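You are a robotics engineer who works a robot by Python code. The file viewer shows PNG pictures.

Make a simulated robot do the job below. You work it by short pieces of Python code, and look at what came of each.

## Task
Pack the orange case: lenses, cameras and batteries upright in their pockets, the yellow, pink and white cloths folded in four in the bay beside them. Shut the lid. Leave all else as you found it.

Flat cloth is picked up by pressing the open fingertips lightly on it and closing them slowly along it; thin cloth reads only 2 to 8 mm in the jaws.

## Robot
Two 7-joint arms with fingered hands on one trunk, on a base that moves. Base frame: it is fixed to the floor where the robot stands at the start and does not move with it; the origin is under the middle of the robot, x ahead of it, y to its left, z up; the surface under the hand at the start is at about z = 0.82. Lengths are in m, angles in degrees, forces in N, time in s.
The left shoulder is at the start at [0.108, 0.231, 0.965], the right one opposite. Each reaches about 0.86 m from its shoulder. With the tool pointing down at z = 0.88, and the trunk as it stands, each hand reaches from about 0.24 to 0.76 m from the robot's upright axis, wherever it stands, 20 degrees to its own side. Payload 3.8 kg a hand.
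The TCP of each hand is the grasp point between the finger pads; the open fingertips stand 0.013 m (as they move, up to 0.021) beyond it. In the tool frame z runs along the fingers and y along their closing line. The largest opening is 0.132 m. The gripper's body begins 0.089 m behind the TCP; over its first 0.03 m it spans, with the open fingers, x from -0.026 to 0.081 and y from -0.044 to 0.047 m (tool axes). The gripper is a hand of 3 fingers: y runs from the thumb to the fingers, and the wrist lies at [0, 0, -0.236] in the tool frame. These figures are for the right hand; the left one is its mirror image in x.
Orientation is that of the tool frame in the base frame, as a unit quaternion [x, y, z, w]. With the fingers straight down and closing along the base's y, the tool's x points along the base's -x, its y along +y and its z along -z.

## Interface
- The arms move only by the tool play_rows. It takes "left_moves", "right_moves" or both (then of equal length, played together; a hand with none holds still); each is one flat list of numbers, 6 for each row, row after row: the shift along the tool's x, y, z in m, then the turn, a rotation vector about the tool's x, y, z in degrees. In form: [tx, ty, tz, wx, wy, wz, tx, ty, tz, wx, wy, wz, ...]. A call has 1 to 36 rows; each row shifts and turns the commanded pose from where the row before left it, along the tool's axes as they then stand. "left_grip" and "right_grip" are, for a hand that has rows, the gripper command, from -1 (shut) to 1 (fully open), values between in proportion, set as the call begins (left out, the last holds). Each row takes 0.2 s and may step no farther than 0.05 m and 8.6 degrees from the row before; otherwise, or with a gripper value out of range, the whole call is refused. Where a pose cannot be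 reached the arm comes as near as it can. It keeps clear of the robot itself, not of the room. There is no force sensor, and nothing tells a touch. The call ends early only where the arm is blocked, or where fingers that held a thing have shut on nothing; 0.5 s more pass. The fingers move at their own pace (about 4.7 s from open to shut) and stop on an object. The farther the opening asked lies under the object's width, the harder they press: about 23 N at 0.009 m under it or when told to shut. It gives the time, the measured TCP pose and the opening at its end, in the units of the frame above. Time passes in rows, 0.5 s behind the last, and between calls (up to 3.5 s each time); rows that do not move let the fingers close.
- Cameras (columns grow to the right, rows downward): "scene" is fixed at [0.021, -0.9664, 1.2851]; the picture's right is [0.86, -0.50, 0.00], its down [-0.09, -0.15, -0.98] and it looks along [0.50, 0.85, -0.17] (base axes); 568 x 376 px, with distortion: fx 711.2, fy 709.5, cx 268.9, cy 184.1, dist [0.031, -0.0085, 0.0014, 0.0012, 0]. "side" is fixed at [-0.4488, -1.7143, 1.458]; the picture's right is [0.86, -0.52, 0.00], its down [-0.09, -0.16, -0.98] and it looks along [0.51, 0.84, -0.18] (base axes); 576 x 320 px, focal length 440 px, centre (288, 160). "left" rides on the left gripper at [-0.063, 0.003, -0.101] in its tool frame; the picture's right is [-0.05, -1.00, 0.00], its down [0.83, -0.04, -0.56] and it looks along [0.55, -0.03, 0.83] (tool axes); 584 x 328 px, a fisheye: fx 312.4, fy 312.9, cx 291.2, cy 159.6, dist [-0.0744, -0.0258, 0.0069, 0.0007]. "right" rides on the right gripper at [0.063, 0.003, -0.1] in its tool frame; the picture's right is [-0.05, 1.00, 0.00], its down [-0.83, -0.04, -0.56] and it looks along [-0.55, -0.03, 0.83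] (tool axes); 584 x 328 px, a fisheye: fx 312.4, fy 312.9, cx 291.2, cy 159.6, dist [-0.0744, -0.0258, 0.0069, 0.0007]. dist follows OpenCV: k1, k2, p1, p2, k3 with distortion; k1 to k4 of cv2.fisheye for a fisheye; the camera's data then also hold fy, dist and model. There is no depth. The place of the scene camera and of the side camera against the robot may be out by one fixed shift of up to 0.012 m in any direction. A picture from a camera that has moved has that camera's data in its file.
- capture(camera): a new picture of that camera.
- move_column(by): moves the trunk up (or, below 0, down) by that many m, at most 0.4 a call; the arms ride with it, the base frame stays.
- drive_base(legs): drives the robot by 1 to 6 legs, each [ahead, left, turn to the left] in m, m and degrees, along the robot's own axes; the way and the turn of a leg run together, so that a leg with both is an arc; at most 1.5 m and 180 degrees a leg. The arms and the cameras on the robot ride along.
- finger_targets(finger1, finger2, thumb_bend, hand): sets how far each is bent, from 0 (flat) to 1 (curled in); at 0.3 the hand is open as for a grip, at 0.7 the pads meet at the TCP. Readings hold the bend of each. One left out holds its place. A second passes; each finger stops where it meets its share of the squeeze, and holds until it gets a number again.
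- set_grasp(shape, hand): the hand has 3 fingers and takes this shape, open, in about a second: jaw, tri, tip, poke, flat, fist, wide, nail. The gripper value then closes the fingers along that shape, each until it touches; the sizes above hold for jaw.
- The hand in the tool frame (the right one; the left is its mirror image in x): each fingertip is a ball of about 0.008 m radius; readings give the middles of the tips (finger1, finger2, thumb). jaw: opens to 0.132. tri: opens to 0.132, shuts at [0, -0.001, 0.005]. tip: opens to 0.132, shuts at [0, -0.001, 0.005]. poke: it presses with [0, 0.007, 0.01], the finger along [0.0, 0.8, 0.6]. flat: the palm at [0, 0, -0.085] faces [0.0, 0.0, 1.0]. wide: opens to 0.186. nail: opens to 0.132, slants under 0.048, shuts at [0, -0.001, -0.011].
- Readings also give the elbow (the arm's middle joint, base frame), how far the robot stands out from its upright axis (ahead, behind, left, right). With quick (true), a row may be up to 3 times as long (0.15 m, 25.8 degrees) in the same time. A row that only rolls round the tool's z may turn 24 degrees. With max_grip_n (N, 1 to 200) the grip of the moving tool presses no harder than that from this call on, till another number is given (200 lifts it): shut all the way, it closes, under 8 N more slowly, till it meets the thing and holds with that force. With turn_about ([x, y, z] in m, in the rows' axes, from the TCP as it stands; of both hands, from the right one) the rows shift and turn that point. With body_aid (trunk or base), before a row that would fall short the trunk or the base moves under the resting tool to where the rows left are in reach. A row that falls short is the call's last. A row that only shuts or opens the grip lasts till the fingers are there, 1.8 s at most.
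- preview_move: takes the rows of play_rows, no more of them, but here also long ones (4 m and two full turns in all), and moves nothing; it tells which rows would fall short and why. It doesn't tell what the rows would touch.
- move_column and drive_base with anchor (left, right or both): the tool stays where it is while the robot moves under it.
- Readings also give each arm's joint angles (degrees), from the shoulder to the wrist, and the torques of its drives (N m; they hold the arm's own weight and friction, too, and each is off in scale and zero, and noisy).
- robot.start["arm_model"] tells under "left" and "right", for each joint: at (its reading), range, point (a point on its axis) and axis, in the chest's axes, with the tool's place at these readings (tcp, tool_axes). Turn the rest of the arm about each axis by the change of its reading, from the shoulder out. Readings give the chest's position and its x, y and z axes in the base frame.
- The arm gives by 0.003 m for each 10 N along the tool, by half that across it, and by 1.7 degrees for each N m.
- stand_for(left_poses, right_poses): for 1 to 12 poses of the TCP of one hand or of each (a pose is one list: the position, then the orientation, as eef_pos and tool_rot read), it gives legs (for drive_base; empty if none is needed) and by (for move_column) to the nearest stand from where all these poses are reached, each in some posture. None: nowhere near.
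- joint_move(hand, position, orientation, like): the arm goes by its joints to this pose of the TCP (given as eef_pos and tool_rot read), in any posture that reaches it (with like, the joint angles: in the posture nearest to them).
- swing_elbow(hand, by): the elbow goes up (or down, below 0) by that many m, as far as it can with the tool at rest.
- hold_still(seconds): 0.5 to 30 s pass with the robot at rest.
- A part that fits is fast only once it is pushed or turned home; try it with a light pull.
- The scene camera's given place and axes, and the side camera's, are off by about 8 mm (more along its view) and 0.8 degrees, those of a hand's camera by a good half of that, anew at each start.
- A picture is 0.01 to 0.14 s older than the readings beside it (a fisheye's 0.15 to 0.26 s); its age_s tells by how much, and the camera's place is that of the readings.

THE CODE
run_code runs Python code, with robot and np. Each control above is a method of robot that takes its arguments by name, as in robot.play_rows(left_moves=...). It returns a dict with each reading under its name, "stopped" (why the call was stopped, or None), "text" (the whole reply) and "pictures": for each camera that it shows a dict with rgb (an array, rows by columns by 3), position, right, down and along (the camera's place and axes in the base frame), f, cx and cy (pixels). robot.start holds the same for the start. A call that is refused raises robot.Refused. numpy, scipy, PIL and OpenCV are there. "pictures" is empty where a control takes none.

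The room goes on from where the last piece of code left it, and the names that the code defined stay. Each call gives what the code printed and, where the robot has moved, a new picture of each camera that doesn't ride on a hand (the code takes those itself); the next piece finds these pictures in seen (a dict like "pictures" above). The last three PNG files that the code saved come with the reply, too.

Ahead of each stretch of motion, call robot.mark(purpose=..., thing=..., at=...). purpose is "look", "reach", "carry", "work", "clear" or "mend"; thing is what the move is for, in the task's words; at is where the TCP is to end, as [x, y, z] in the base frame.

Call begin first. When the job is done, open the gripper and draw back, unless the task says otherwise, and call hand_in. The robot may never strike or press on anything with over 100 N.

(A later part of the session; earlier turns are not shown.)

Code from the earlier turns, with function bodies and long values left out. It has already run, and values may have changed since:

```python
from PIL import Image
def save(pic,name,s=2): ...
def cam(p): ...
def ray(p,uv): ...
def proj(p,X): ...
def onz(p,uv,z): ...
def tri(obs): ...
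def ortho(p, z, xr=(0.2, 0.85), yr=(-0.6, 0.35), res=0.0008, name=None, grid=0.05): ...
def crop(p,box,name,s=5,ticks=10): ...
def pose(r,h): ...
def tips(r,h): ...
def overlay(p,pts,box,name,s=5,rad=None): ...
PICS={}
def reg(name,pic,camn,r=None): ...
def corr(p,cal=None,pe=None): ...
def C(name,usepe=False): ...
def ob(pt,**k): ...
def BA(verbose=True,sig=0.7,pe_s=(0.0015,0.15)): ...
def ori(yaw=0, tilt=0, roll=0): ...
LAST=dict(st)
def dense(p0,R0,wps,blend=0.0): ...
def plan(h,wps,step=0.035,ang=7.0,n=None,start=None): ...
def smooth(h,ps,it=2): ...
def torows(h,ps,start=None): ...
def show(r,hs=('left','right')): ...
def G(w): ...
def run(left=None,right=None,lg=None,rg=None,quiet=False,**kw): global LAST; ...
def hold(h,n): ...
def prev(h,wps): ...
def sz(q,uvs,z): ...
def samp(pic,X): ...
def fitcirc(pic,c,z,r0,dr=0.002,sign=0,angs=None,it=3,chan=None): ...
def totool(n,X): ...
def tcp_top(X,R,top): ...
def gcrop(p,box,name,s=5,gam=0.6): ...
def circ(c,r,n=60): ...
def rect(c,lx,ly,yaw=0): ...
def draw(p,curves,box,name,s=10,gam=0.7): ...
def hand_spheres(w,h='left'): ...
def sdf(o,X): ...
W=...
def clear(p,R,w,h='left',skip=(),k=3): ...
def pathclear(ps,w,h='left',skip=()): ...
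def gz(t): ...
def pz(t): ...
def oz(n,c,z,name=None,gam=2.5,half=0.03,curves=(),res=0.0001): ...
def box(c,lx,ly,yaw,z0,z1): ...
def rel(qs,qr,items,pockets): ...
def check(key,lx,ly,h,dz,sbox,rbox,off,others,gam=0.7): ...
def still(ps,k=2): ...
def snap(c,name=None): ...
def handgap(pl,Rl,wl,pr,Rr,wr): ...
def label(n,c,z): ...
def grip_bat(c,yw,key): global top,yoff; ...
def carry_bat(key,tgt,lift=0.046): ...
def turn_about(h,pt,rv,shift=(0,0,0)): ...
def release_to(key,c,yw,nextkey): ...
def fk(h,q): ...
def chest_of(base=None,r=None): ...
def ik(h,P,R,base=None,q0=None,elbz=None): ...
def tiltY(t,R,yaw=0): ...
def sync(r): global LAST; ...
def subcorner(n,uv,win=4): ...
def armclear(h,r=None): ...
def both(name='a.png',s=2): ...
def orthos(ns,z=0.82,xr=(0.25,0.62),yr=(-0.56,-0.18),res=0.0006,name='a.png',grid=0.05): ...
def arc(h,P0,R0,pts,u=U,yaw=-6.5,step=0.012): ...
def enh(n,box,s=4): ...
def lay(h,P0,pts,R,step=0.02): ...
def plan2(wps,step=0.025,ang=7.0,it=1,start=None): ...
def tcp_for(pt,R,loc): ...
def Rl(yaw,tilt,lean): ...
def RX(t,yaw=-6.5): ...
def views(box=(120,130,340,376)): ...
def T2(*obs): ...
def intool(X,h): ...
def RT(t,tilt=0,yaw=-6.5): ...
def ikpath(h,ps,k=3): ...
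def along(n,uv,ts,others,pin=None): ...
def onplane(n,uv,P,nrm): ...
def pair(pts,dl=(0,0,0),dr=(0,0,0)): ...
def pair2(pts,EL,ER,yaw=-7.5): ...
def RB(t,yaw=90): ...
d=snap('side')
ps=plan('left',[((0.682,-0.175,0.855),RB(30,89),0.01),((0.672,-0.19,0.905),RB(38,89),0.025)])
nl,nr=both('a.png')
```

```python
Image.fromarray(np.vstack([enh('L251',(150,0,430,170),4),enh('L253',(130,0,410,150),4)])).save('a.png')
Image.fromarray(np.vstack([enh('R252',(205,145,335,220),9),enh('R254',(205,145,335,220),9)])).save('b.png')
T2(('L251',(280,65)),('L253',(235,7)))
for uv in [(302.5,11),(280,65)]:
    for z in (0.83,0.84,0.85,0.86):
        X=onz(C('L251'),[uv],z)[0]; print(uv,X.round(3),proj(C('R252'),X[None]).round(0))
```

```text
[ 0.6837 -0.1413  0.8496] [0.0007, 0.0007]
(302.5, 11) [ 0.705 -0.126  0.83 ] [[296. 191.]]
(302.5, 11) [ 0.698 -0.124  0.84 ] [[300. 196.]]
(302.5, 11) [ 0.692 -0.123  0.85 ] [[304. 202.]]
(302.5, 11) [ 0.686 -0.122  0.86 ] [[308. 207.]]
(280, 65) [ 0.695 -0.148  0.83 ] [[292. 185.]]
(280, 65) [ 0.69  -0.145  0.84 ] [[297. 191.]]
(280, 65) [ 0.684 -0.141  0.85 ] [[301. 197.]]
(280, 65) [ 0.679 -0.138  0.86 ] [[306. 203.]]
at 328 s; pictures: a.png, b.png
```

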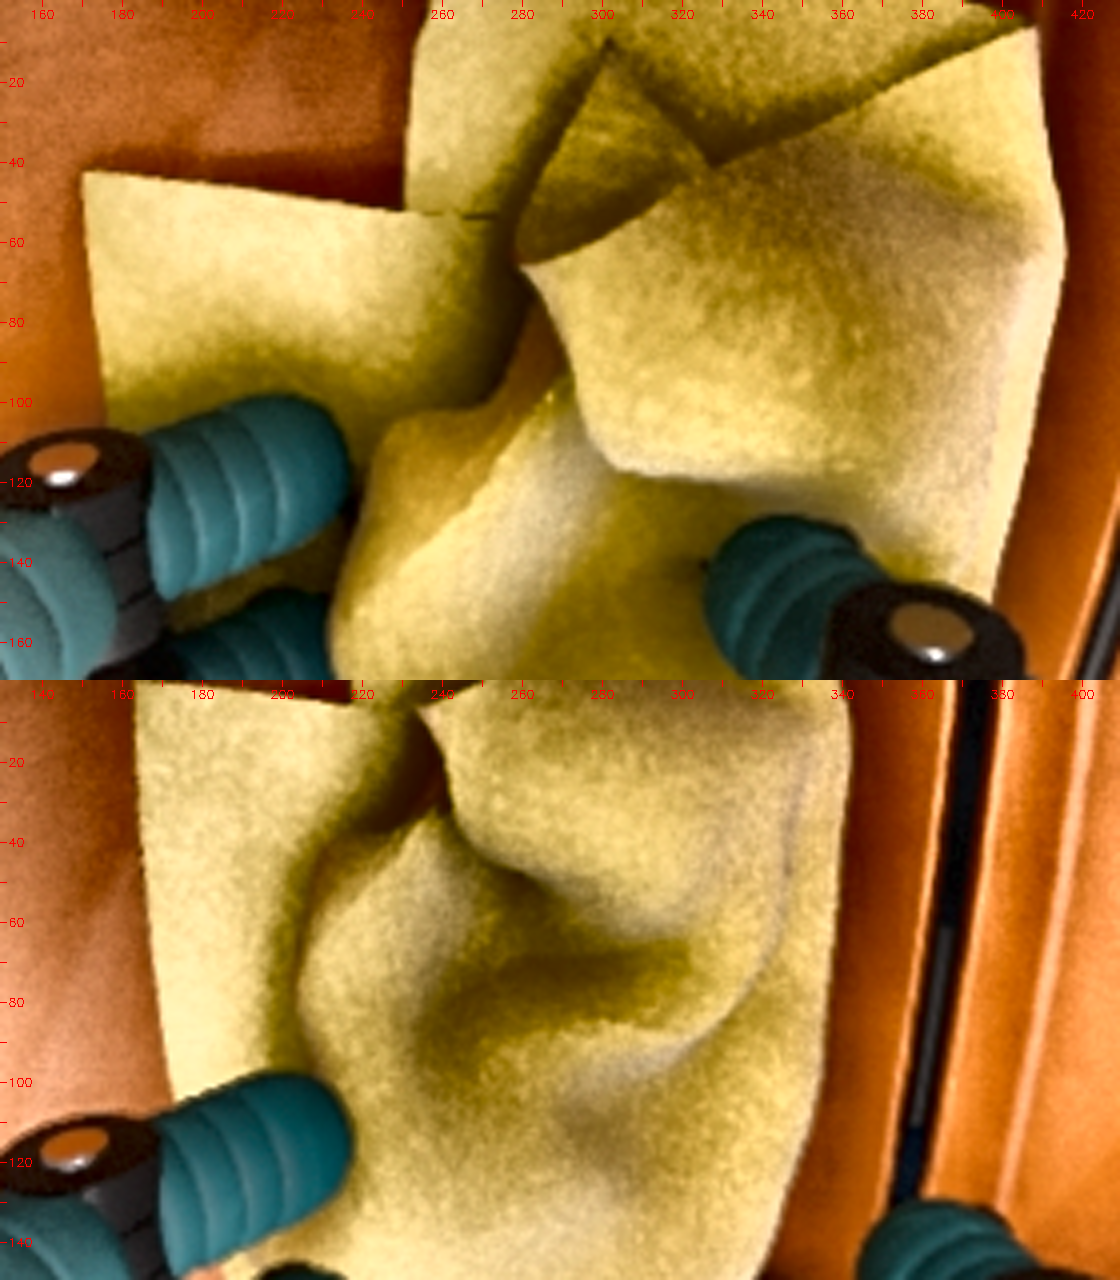

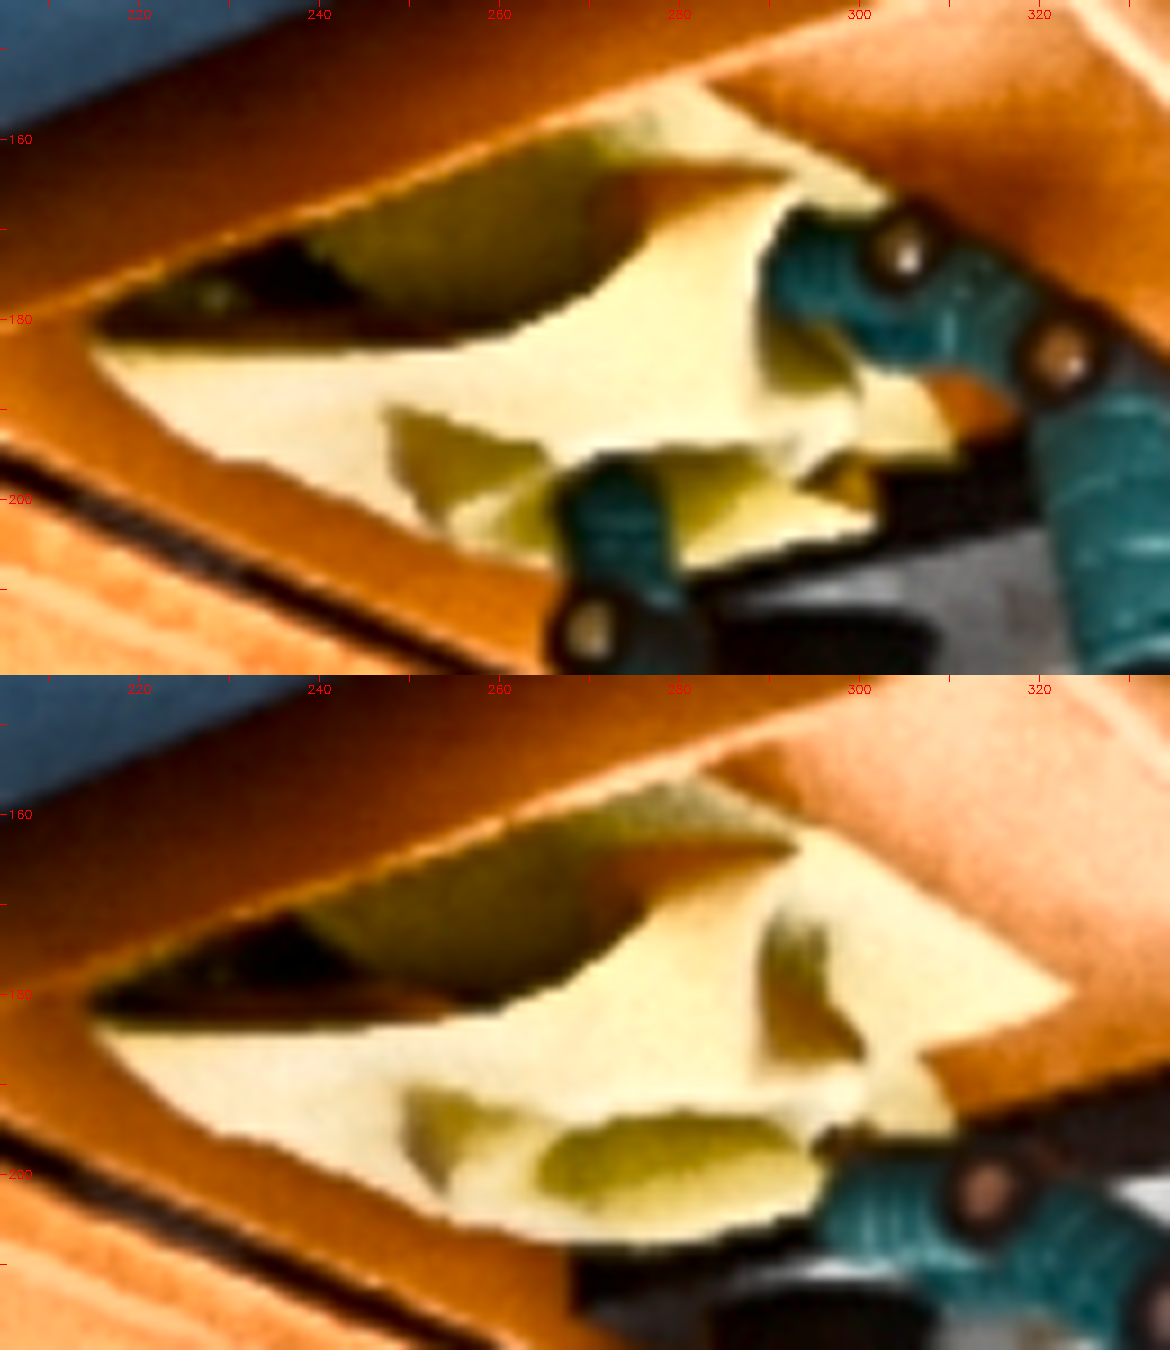

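```python
print({k:v for k,v in W.items()})
print(hand_spheres(0.034,'left').round(3)[:60])
```

```text
{'table': {'c': (0.6, -0.16), 's': (0.56, 0.76), 'yaw': -6.5, 'z': (0.78, 0.818)}, 'foam': {'c': (0.692, -0.009), 's': (0.19, 0.183), 'yaw': -1.3, 'z': (0.82, 0.843)}, 'wallL': {'c': (0.692, 0.0845), 's': (0.2, 0.004), 'yaw': -1.3, 'z': (0.82, 0.856)}, 'wallR': {'c': (0.684, -0.271), 's': (0.2, 0.004), 'yaw': -1.3, 'z': (0.82, 0.856)}, 'wallF': {'c': (0.589, -0.093), 's': (0.004, 0.36), 'yaw': -1.3, 'z': (0.82, 0.856)}, 'wallB': {'c': (0.787, -0.093), 's': (0.004, 0.36), 'yaw': -1.3, 'z': (0.82, 0.856)}, 'lidbot': {'c': (0.81, -0.093), 's': (0.03, 0.36), 'yaw': -1.3, 'z': (0.85, 0.863)}, 'lidtop': {'c': (0.83, -0.093), 's': (0.035, 0.36), 'yaw': -1.3, 'z': (1.05, 1.06)}, 'lidL': {'c': (0.82, 0.083), 's': (0.045, 0.004), 'yaw': -1.3, 'z': (0.86, 1.06)}, 'lidR': {'c': (0.812, -0.273), 's': (0.045, 0.004), 'yaw': -1.3, 'z': (0.86, 1.06)}, 'shelf': {'c': (0.737, -0.195), 's': (0.32, 0.77), 'yaw': -6.5, 'z': (1.128, 1.153)}, 'chest': {'c': (0.553, -0.93), 's': (0.47, 0.68), 'yaw': -7.5, 'z': (0.1, 0.963)}, 'stamp': {'c': (0.47, -0.68), 'r': 0.03, 'z': (0.96, 1.04)}, 'upper': {'c': (0.72, -0.5), 's': (0.34, 1.6), 'yaw': -6.5, 'z': (1.43, 1.47)}, 'tray': {'c': (0.42, 0.012), 's': (0.14, 0.32), 'yaw': -6.5, 'z': (0.818, 0.83)}, 'items': {'c': (0.695, -0.01), 's': (0.15, 0.165), 'yaw': -1.3, 'z': (0.84, 0.879)}}
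[[-0.012  0.025  0.005  0.008]
 [-0.012  0.028  0.001  0.008]
 [-0.012  0.031 -0.003  0.009]
 [-0.012  0.034 -0.007  0.009]
 [-0.012  0.037 -0.012  0.009]
 [-0.012  0.04  -0.016  0.01 ]
 [-0.012  0.04  -0.016  0.01 ]
 [-0.012  0.042 -0.022  0.01 ]
 [-0.012  0.044 -0.028  0.01 ]
 [-0.012  0.045 -0.035  0.01 ]
 [-0.012  0.047 -0.041  0.011]
 [-0.012  0.049 -0.047  0.011]
 [-0.012  0.049 -0.047  0.011]
 [-0.012  0.045 -0.055  0.011]
 [-0.012  0.042 -0.063  0.011]
 [-0.012  0.039 -0.071  0.012]
 [-0.012  0.035 -0.079  0.012]
 [-0.012  0.032 -0.087  0.012]
 [ 0.012  0.025  0.005  0.008]
 [ 0.012  0.028  0.001  0.008]
 [ 0.012  0.031 -0.003  0.009]
 [ 0.012  0.034 -0.007  0.009]
 [ 0.012  0.037 -0.012  0.009]
 [ 0.012  0.04  -0.016  0.01 ]
 [ 0.012  0.04  -0.016  0.01 ]
 [ 0.012  0.042 -0.022  0.01 ]
 [ 0.012  0.044 -0.028  0.01 ]
 [ 0.012  0.045 -0.035  0.01 ]
 [ 0.012  0.047 -0.041  0.011]
 [ 0.012  0.049 -0.047  0.011]
 [ 0.012  0.049 -0.047  0.011]
 [ 0.012  0.045 -0.055  0.011]
 [ 0.012  0.042 -0.063  0.011]
 [ 0.012  0.039 -0.071  0.012]
 [ 0.012  0.035 -0.079  0.012]
 [ 0.012  0.032 -0.087  0.012]
 [ 0.    -0.025  0.004  0.008]
 [ 0.    -0.027 -0.     0.008]
 [ 0.    -0.029 -0.005  0.009]
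 [ 0.    -0.031 -0.009  0.009]
 [ 0.    -0.032 -0.013  0.009]
 [ 0.    -0.034 -0.018  0.01 ]
 [ 0.    -0.034 -0.018  0.01 ]
 [ 0.    -0.038 -0.024  0.01 ]
 [ 0.    -0.041 -0.029  0.01 ]
 [ 0.    -0.045 -0.035  0.01 ]
 [ 0.    -0.048 -0.041  0.011]
 [ 0.    -0.052 -0.047  0.011]
 [ 0.    -0.052 -0.047  0.011]
 [ 0.    -0.047 -0.055  0.011]
 [ 0.    -0.043 -0.063  0.011]
 [ 0.    -0.039 -0.071  0.012]
 [ 0.    -0.034 -0.079  0.012]
 [ 0.    -0.03  -0.087  0.012]
 [ 0.    -0.018 -0.11   0.029]
 [ 0.     0.018 -0.11   0.029]
 [ 0.    -0.018 -0.13   0.029]
 [ 0.     0.018 -0.13   0.029]
 [ 0.     0.    -0.15   0.038]
 [ 0.     0.    -0.165  0.038]]
at 328 s; pictures: none, as the robot has not moved
```

```python
def near_tcp(pt,R,w): return tcp_for(pt,R,[0,w/2+0.008,0.005])
R1=tiltY(33,ori(80),-10)
p1=near_tcp((0.664,-0.131,0.8375),R1,0.05); print(p1)
ps=smooth('left',plan('left',[((0.675,-0.145,0.885),tiltY(35,ori(83),-7),0.022),(p1,R1,0.014)]))
print(pathclear(ps,0.05,'left'),ikpath('left',ps,9))
print(robot.preview_move(left_moves=torows('left',ps))['text'][:300])
```

```text
[ 0.6886 -0.1353  0.8597]
[('foam', 7.4), ('items', 9.1), ('table', 11.5), ('wallF', 19.5)] [(5, [105, 56, -81, 72, 71, -56, -134], 0.0, [0.339, 0.081, 1.103])]
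every row is in reach
left fingertips at the last pose, as now bent (base frame): [[0.665, -0.12, 0.838], [0.662, -0.144, 0.837], [0.718, -0.142, 0.876]]
at 328 s; pictures: scene, side
```

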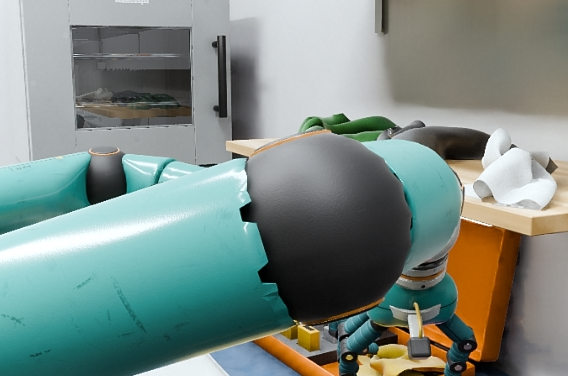

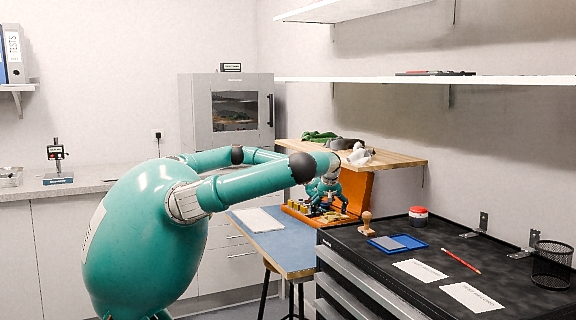

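```python
robot.mark(purpose='mend',thing='yellow cloth',at=[0.687,-0.136,0.86])
p1=near_tcp((0.662,-0.132,0.8375),R1,0.05)
ps=smooth('left',plan('left',[((0.675,-0.147,0.885),tiltY(35,ori(83),-7),0.022),(p1,R1,0.014)]))
run(left=still(ps,3))
print(tips(LAST,'left'))
nl,nr=both('a.png')
Image.fromarray(np.vstack([enh(nl,(150,60,430,240),4),enh(nr,(205,140,365,220),7)])).save('b.png')
```

```text
left pos [ 0.6856 -0.1371  0.8597] err mm [-1.  -0.8  0. ] deg 0.1 w 0.0495 bend [0.55, 0.55, 0.55] elb [0.338, 0.083, 1.1031] q [105.0, 56.6, -81.4, 73.5, 71.0, -55.7, -133.5]
t 330.3 stopped None chest [-0.0433, -0.2561, 1.0928] base [-0.0768, -0.2493, -7.8]
[[ 0.664  -0.1207  0.8367]
 [ 0.6607 -0.1445  0.8369]
 [ 0.7154 -0.1427  0.8751]]
pic L255
pic R256
at 330 s; pictures: scene, side, a.png, b.png
```

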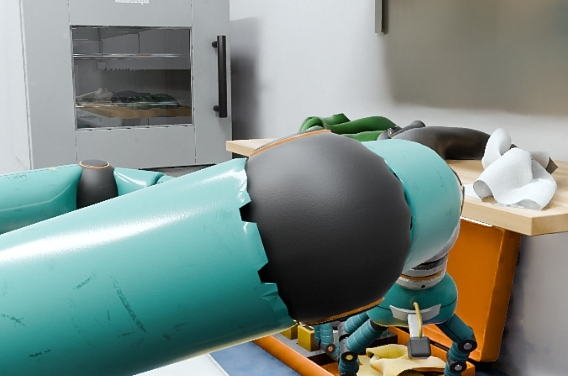

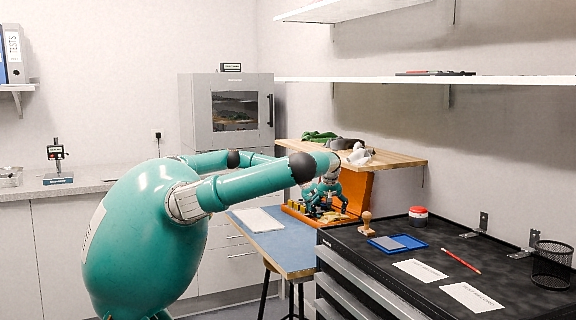

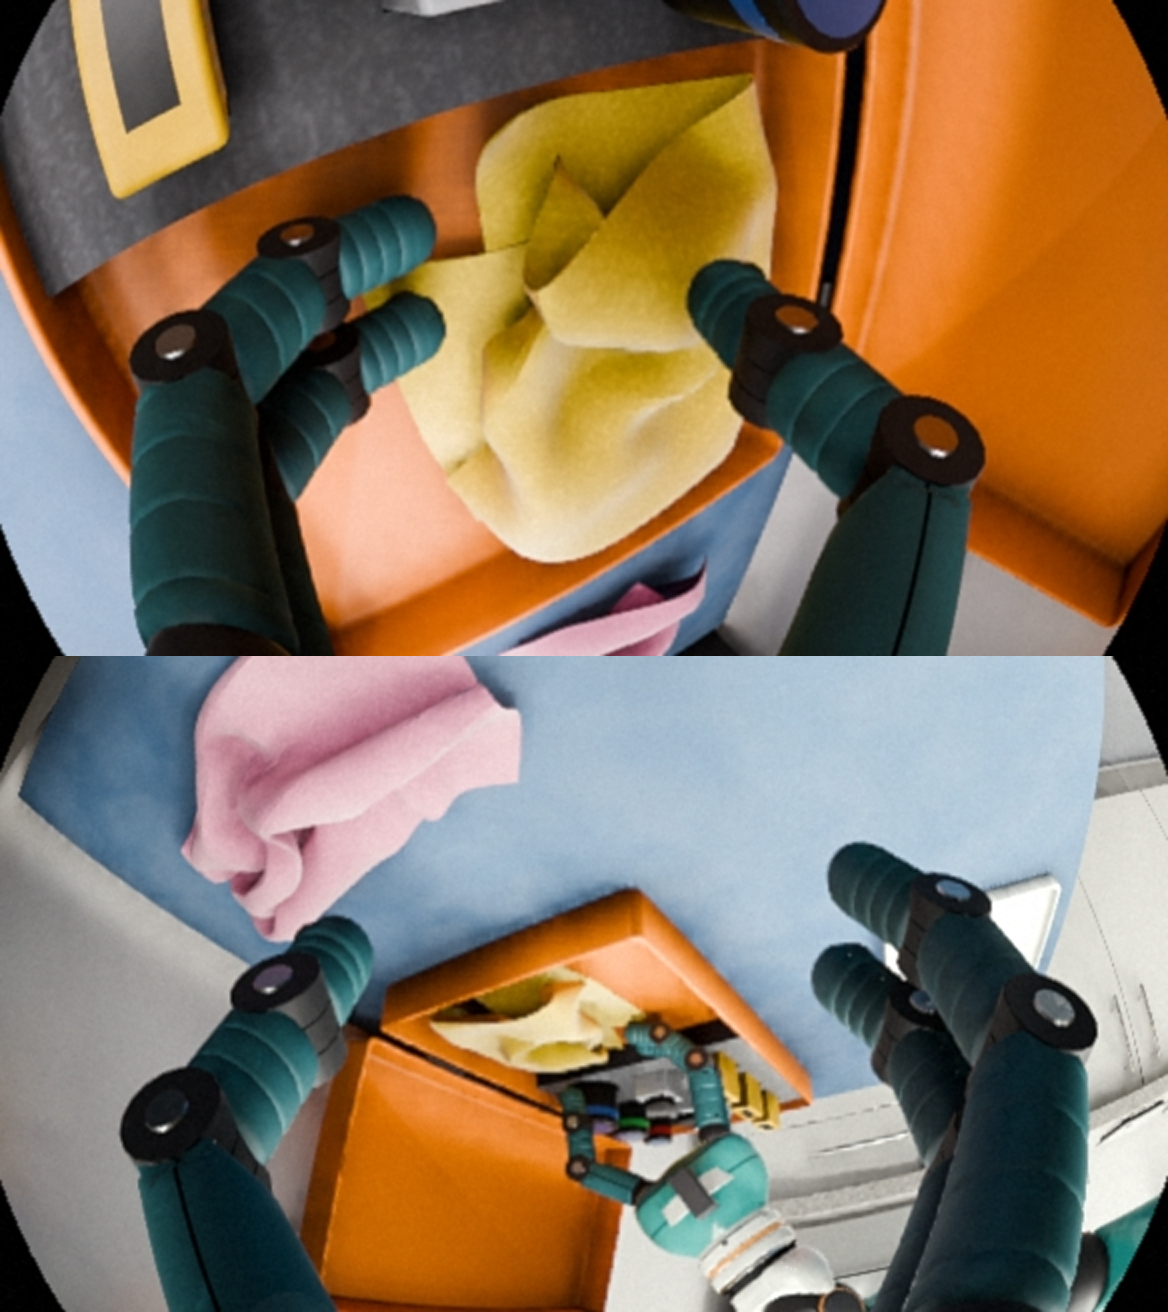

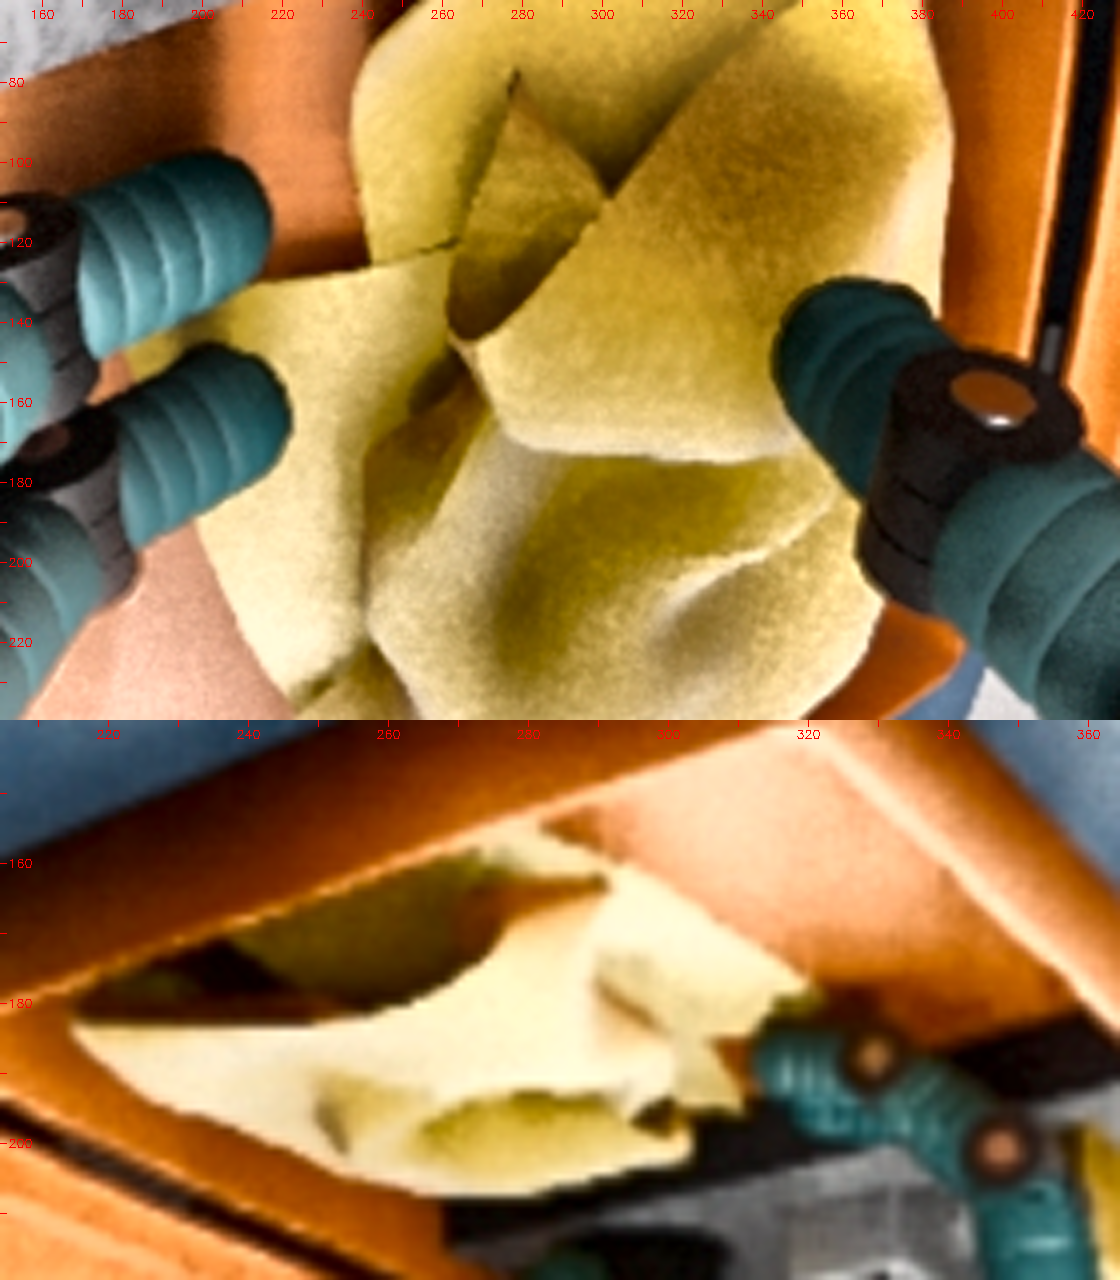

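```python
Image.fromarray(np.hstack([enh('L251',(255,0,345,100),7),enh('L255',(235,65,325,165),7)])).save('a.png')
Image.fromarray(enh('L255',(215,20,400,200),6)).save('b.png')
print('A'); T2(('L251',(302,10)),('L255',(278.5,77.5)))
print('B'); T2(('L251',(280,65.5)),('L255',(264,145)))
print('crease left end'); T2(('L251',(407,7)),('L255',(376,37)))
print('E'); T2(('L251',(303,116)),('L255',(278,169)))
print(onz(C('L255'),[(238,88),(250,65),(275,50),(243,123),(181,147)],0.826))
```

```text
A
[ 0.709  -0.1262  0.822 ] [0.0003, 0.0003]
B
[ 0.6854 -0.1424  0.8461] [0.0009, 0.0009]
crease left end
[ 0.7817 -0.1208  0.8196] [0.0005, 0.0005]
E
[ 0.6927 -0.1616  0.8463] [0.0038, 0.0038]
[[ 0.6856 -0.1219  0.826 ]
 [ 0.6932 -0.1131  0.826 ]
 [ 0.7066 -0.1098  0.826 ]
 [ 0.6845 -0.1402  0.826 ]
 [ 0.6527 -0.1384  0.826 ]]
at 330 s; pictures: a.png, b.png
```

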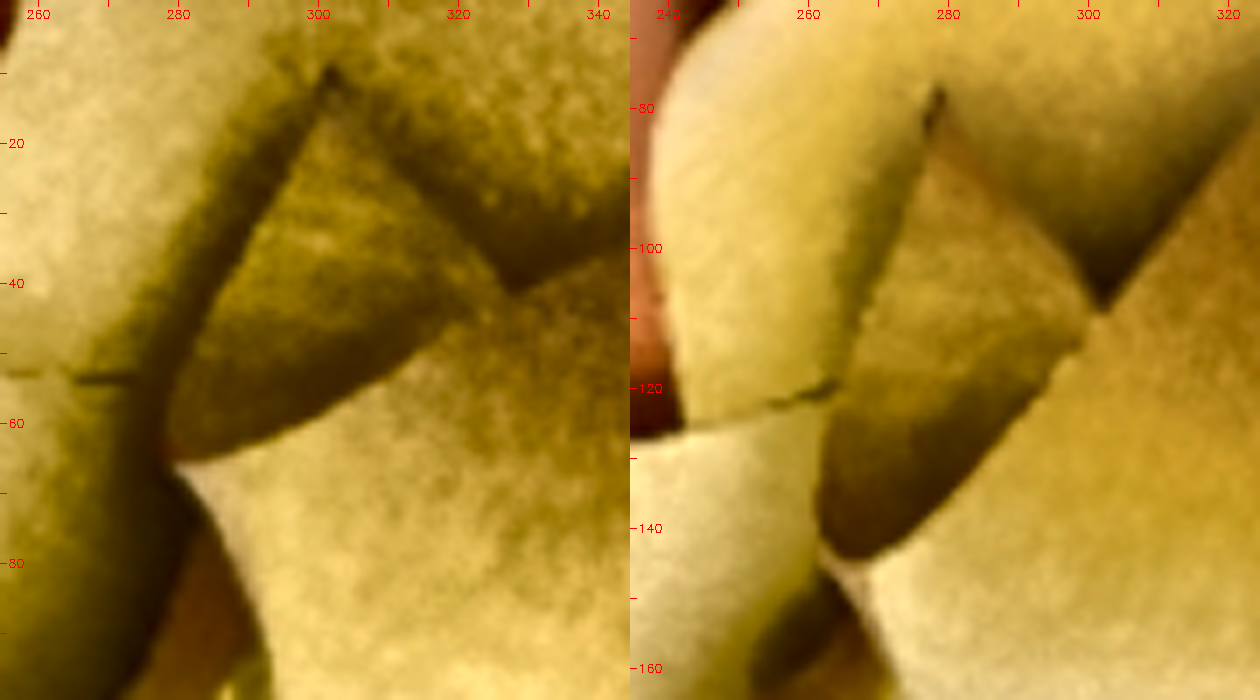

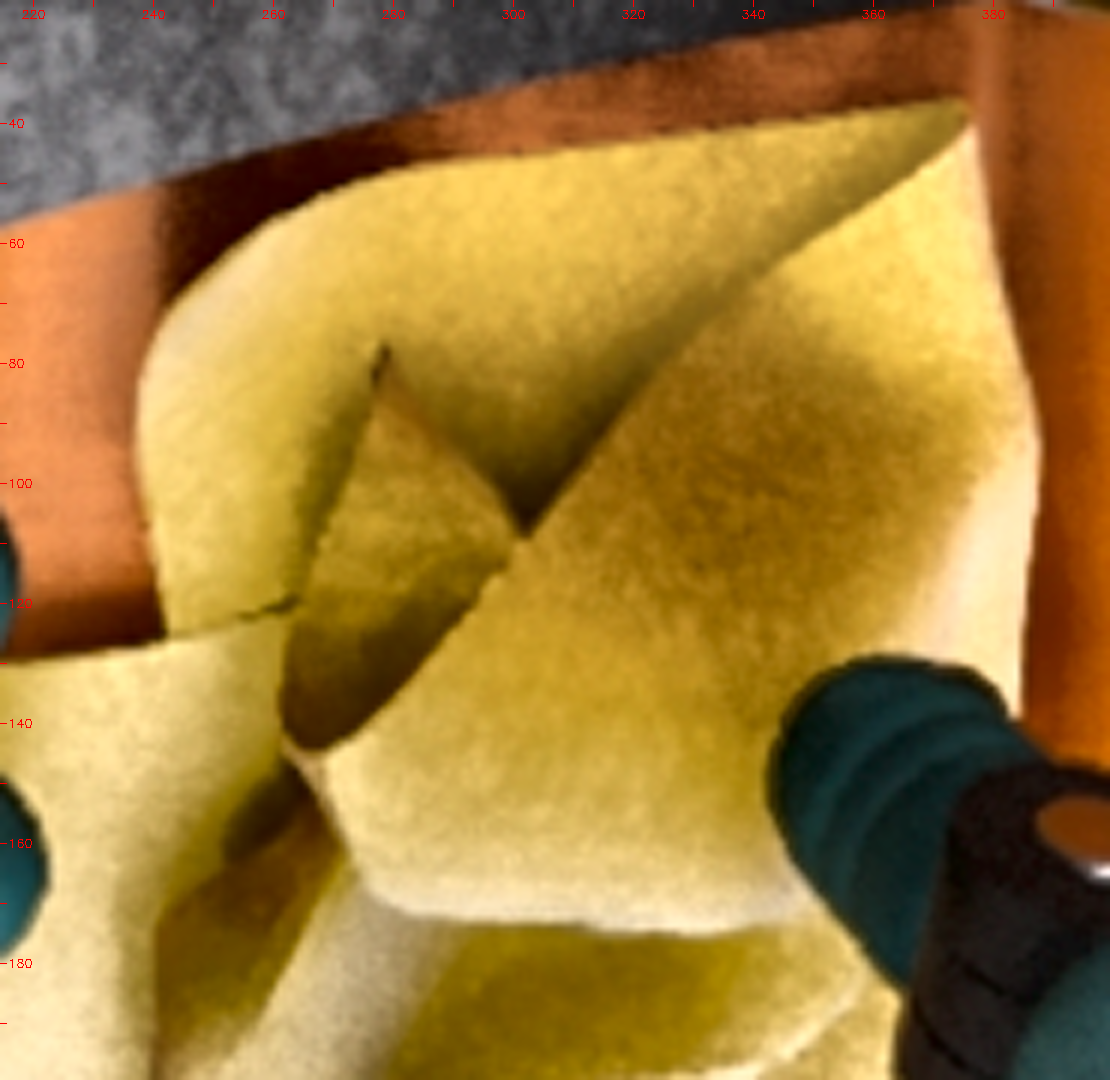

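```python
robot.mark(purpose='mend',thing='yellow cloth',at=[0.70,-0.146,0.843])
ws=np.linspace(0.05,0.004,9)
xs=np.array([0.672,0.680,0.685,0.688,0.690,0.692,0.693,0.694,0.695]); ys=np.linspace(-0.134,-0.145,9)
ps=[(near_tcp((x,y,0.8365),R1,w),R1) for x,y,w in zip(xs,ys,ws)]
print(pathclear(ps[-2:],0.01,'left'))
run(left=ps[:1],quiet=True) if False else None
run(left=still(ps,3),lg=-1,max_grip_n=23)
print(tips(LAST,'left'))
nl,nr=both('a.png')
```

```text
[('table', 8.9), ('foam', 16.6), ('items', 18.9), ('wallF', 35.7)]
left pos [ 0.7003 -0.1467  0.8467] err mm [-0.3 -0.7  0.6] deg 0.2 w 0.0 bend [0.74, 0.71, 0.7] elb [0.345, 0.063, 1.0921] q [104.3, 52.5, -81.1, 67.1, 71.3, -54.4, -135.9]
t 332.9 stopped None chest [-0.0433, -0.2561, 1.0928] base [-0.0768, -0.2493, -7.8]
[[ 0.7055 -0.135   0.8438]
 [ 0.6989 -0.158   0.8386]
 [ 0.707  -0.1477  0.8464]]
pic L257
pic R258
at 333 s; pictures: scene, side, a.png
```

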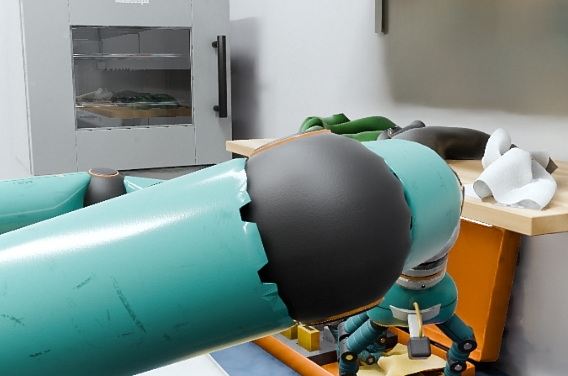

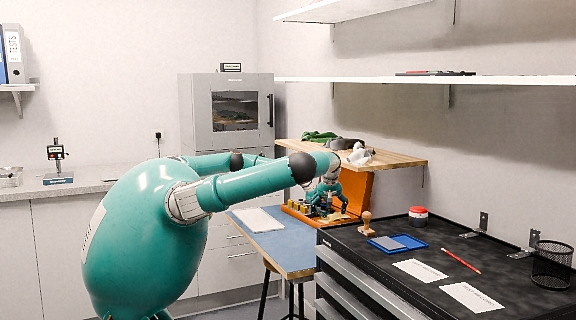

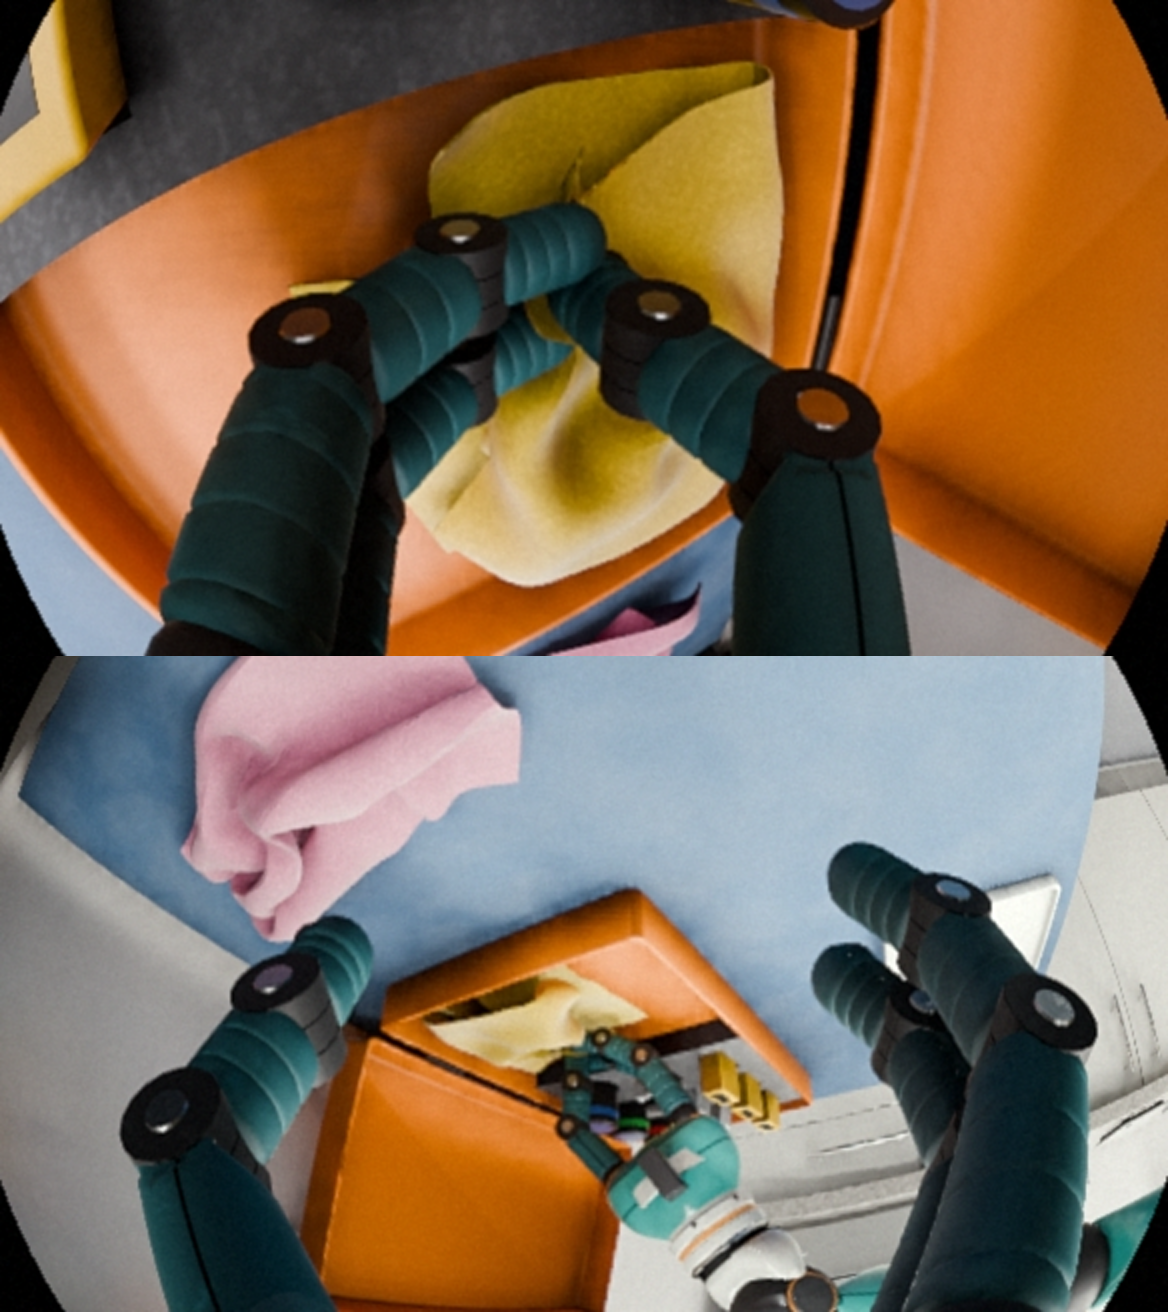

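```python
robot.mark(purpose='mend',thing='yellow cloth',at=[0.64,-0.18,0.935])
ps=smooth('left',plan('left',[((0.69,-0.155,0.875),tiltY(36,ori(83),-7),0.012),((0.64,-0.18,0.935),RB(42,89),0.02)]))
print(pathclear(ps,0.0,'left'))
run(left=still(ps,2))
nl,nr=both('a.png')
```

```text
[('table', 21.1), ('foam', 23.9), ('items', 24.8), ('shelf', 28.6)]
left pos [ 0.6398 -0.1806  0.9359] err mm [-0.2 -0.6  0.9] deg 0.3 w 0.0 bend [0.74, 0.71, 0.7] elb [0.3359, 0.0818, 1.142] q [112.9, 58.6, -82.5, 92.7, 57.3, -68.6, -104.4]
t 335.6 stopped None chest [-0.0429, -0.256, 1.0918] base [-0.0767, -0.2493, -7.8]
pic L259
pic R260
at 336 s; pictures: scene, side, a.png
```

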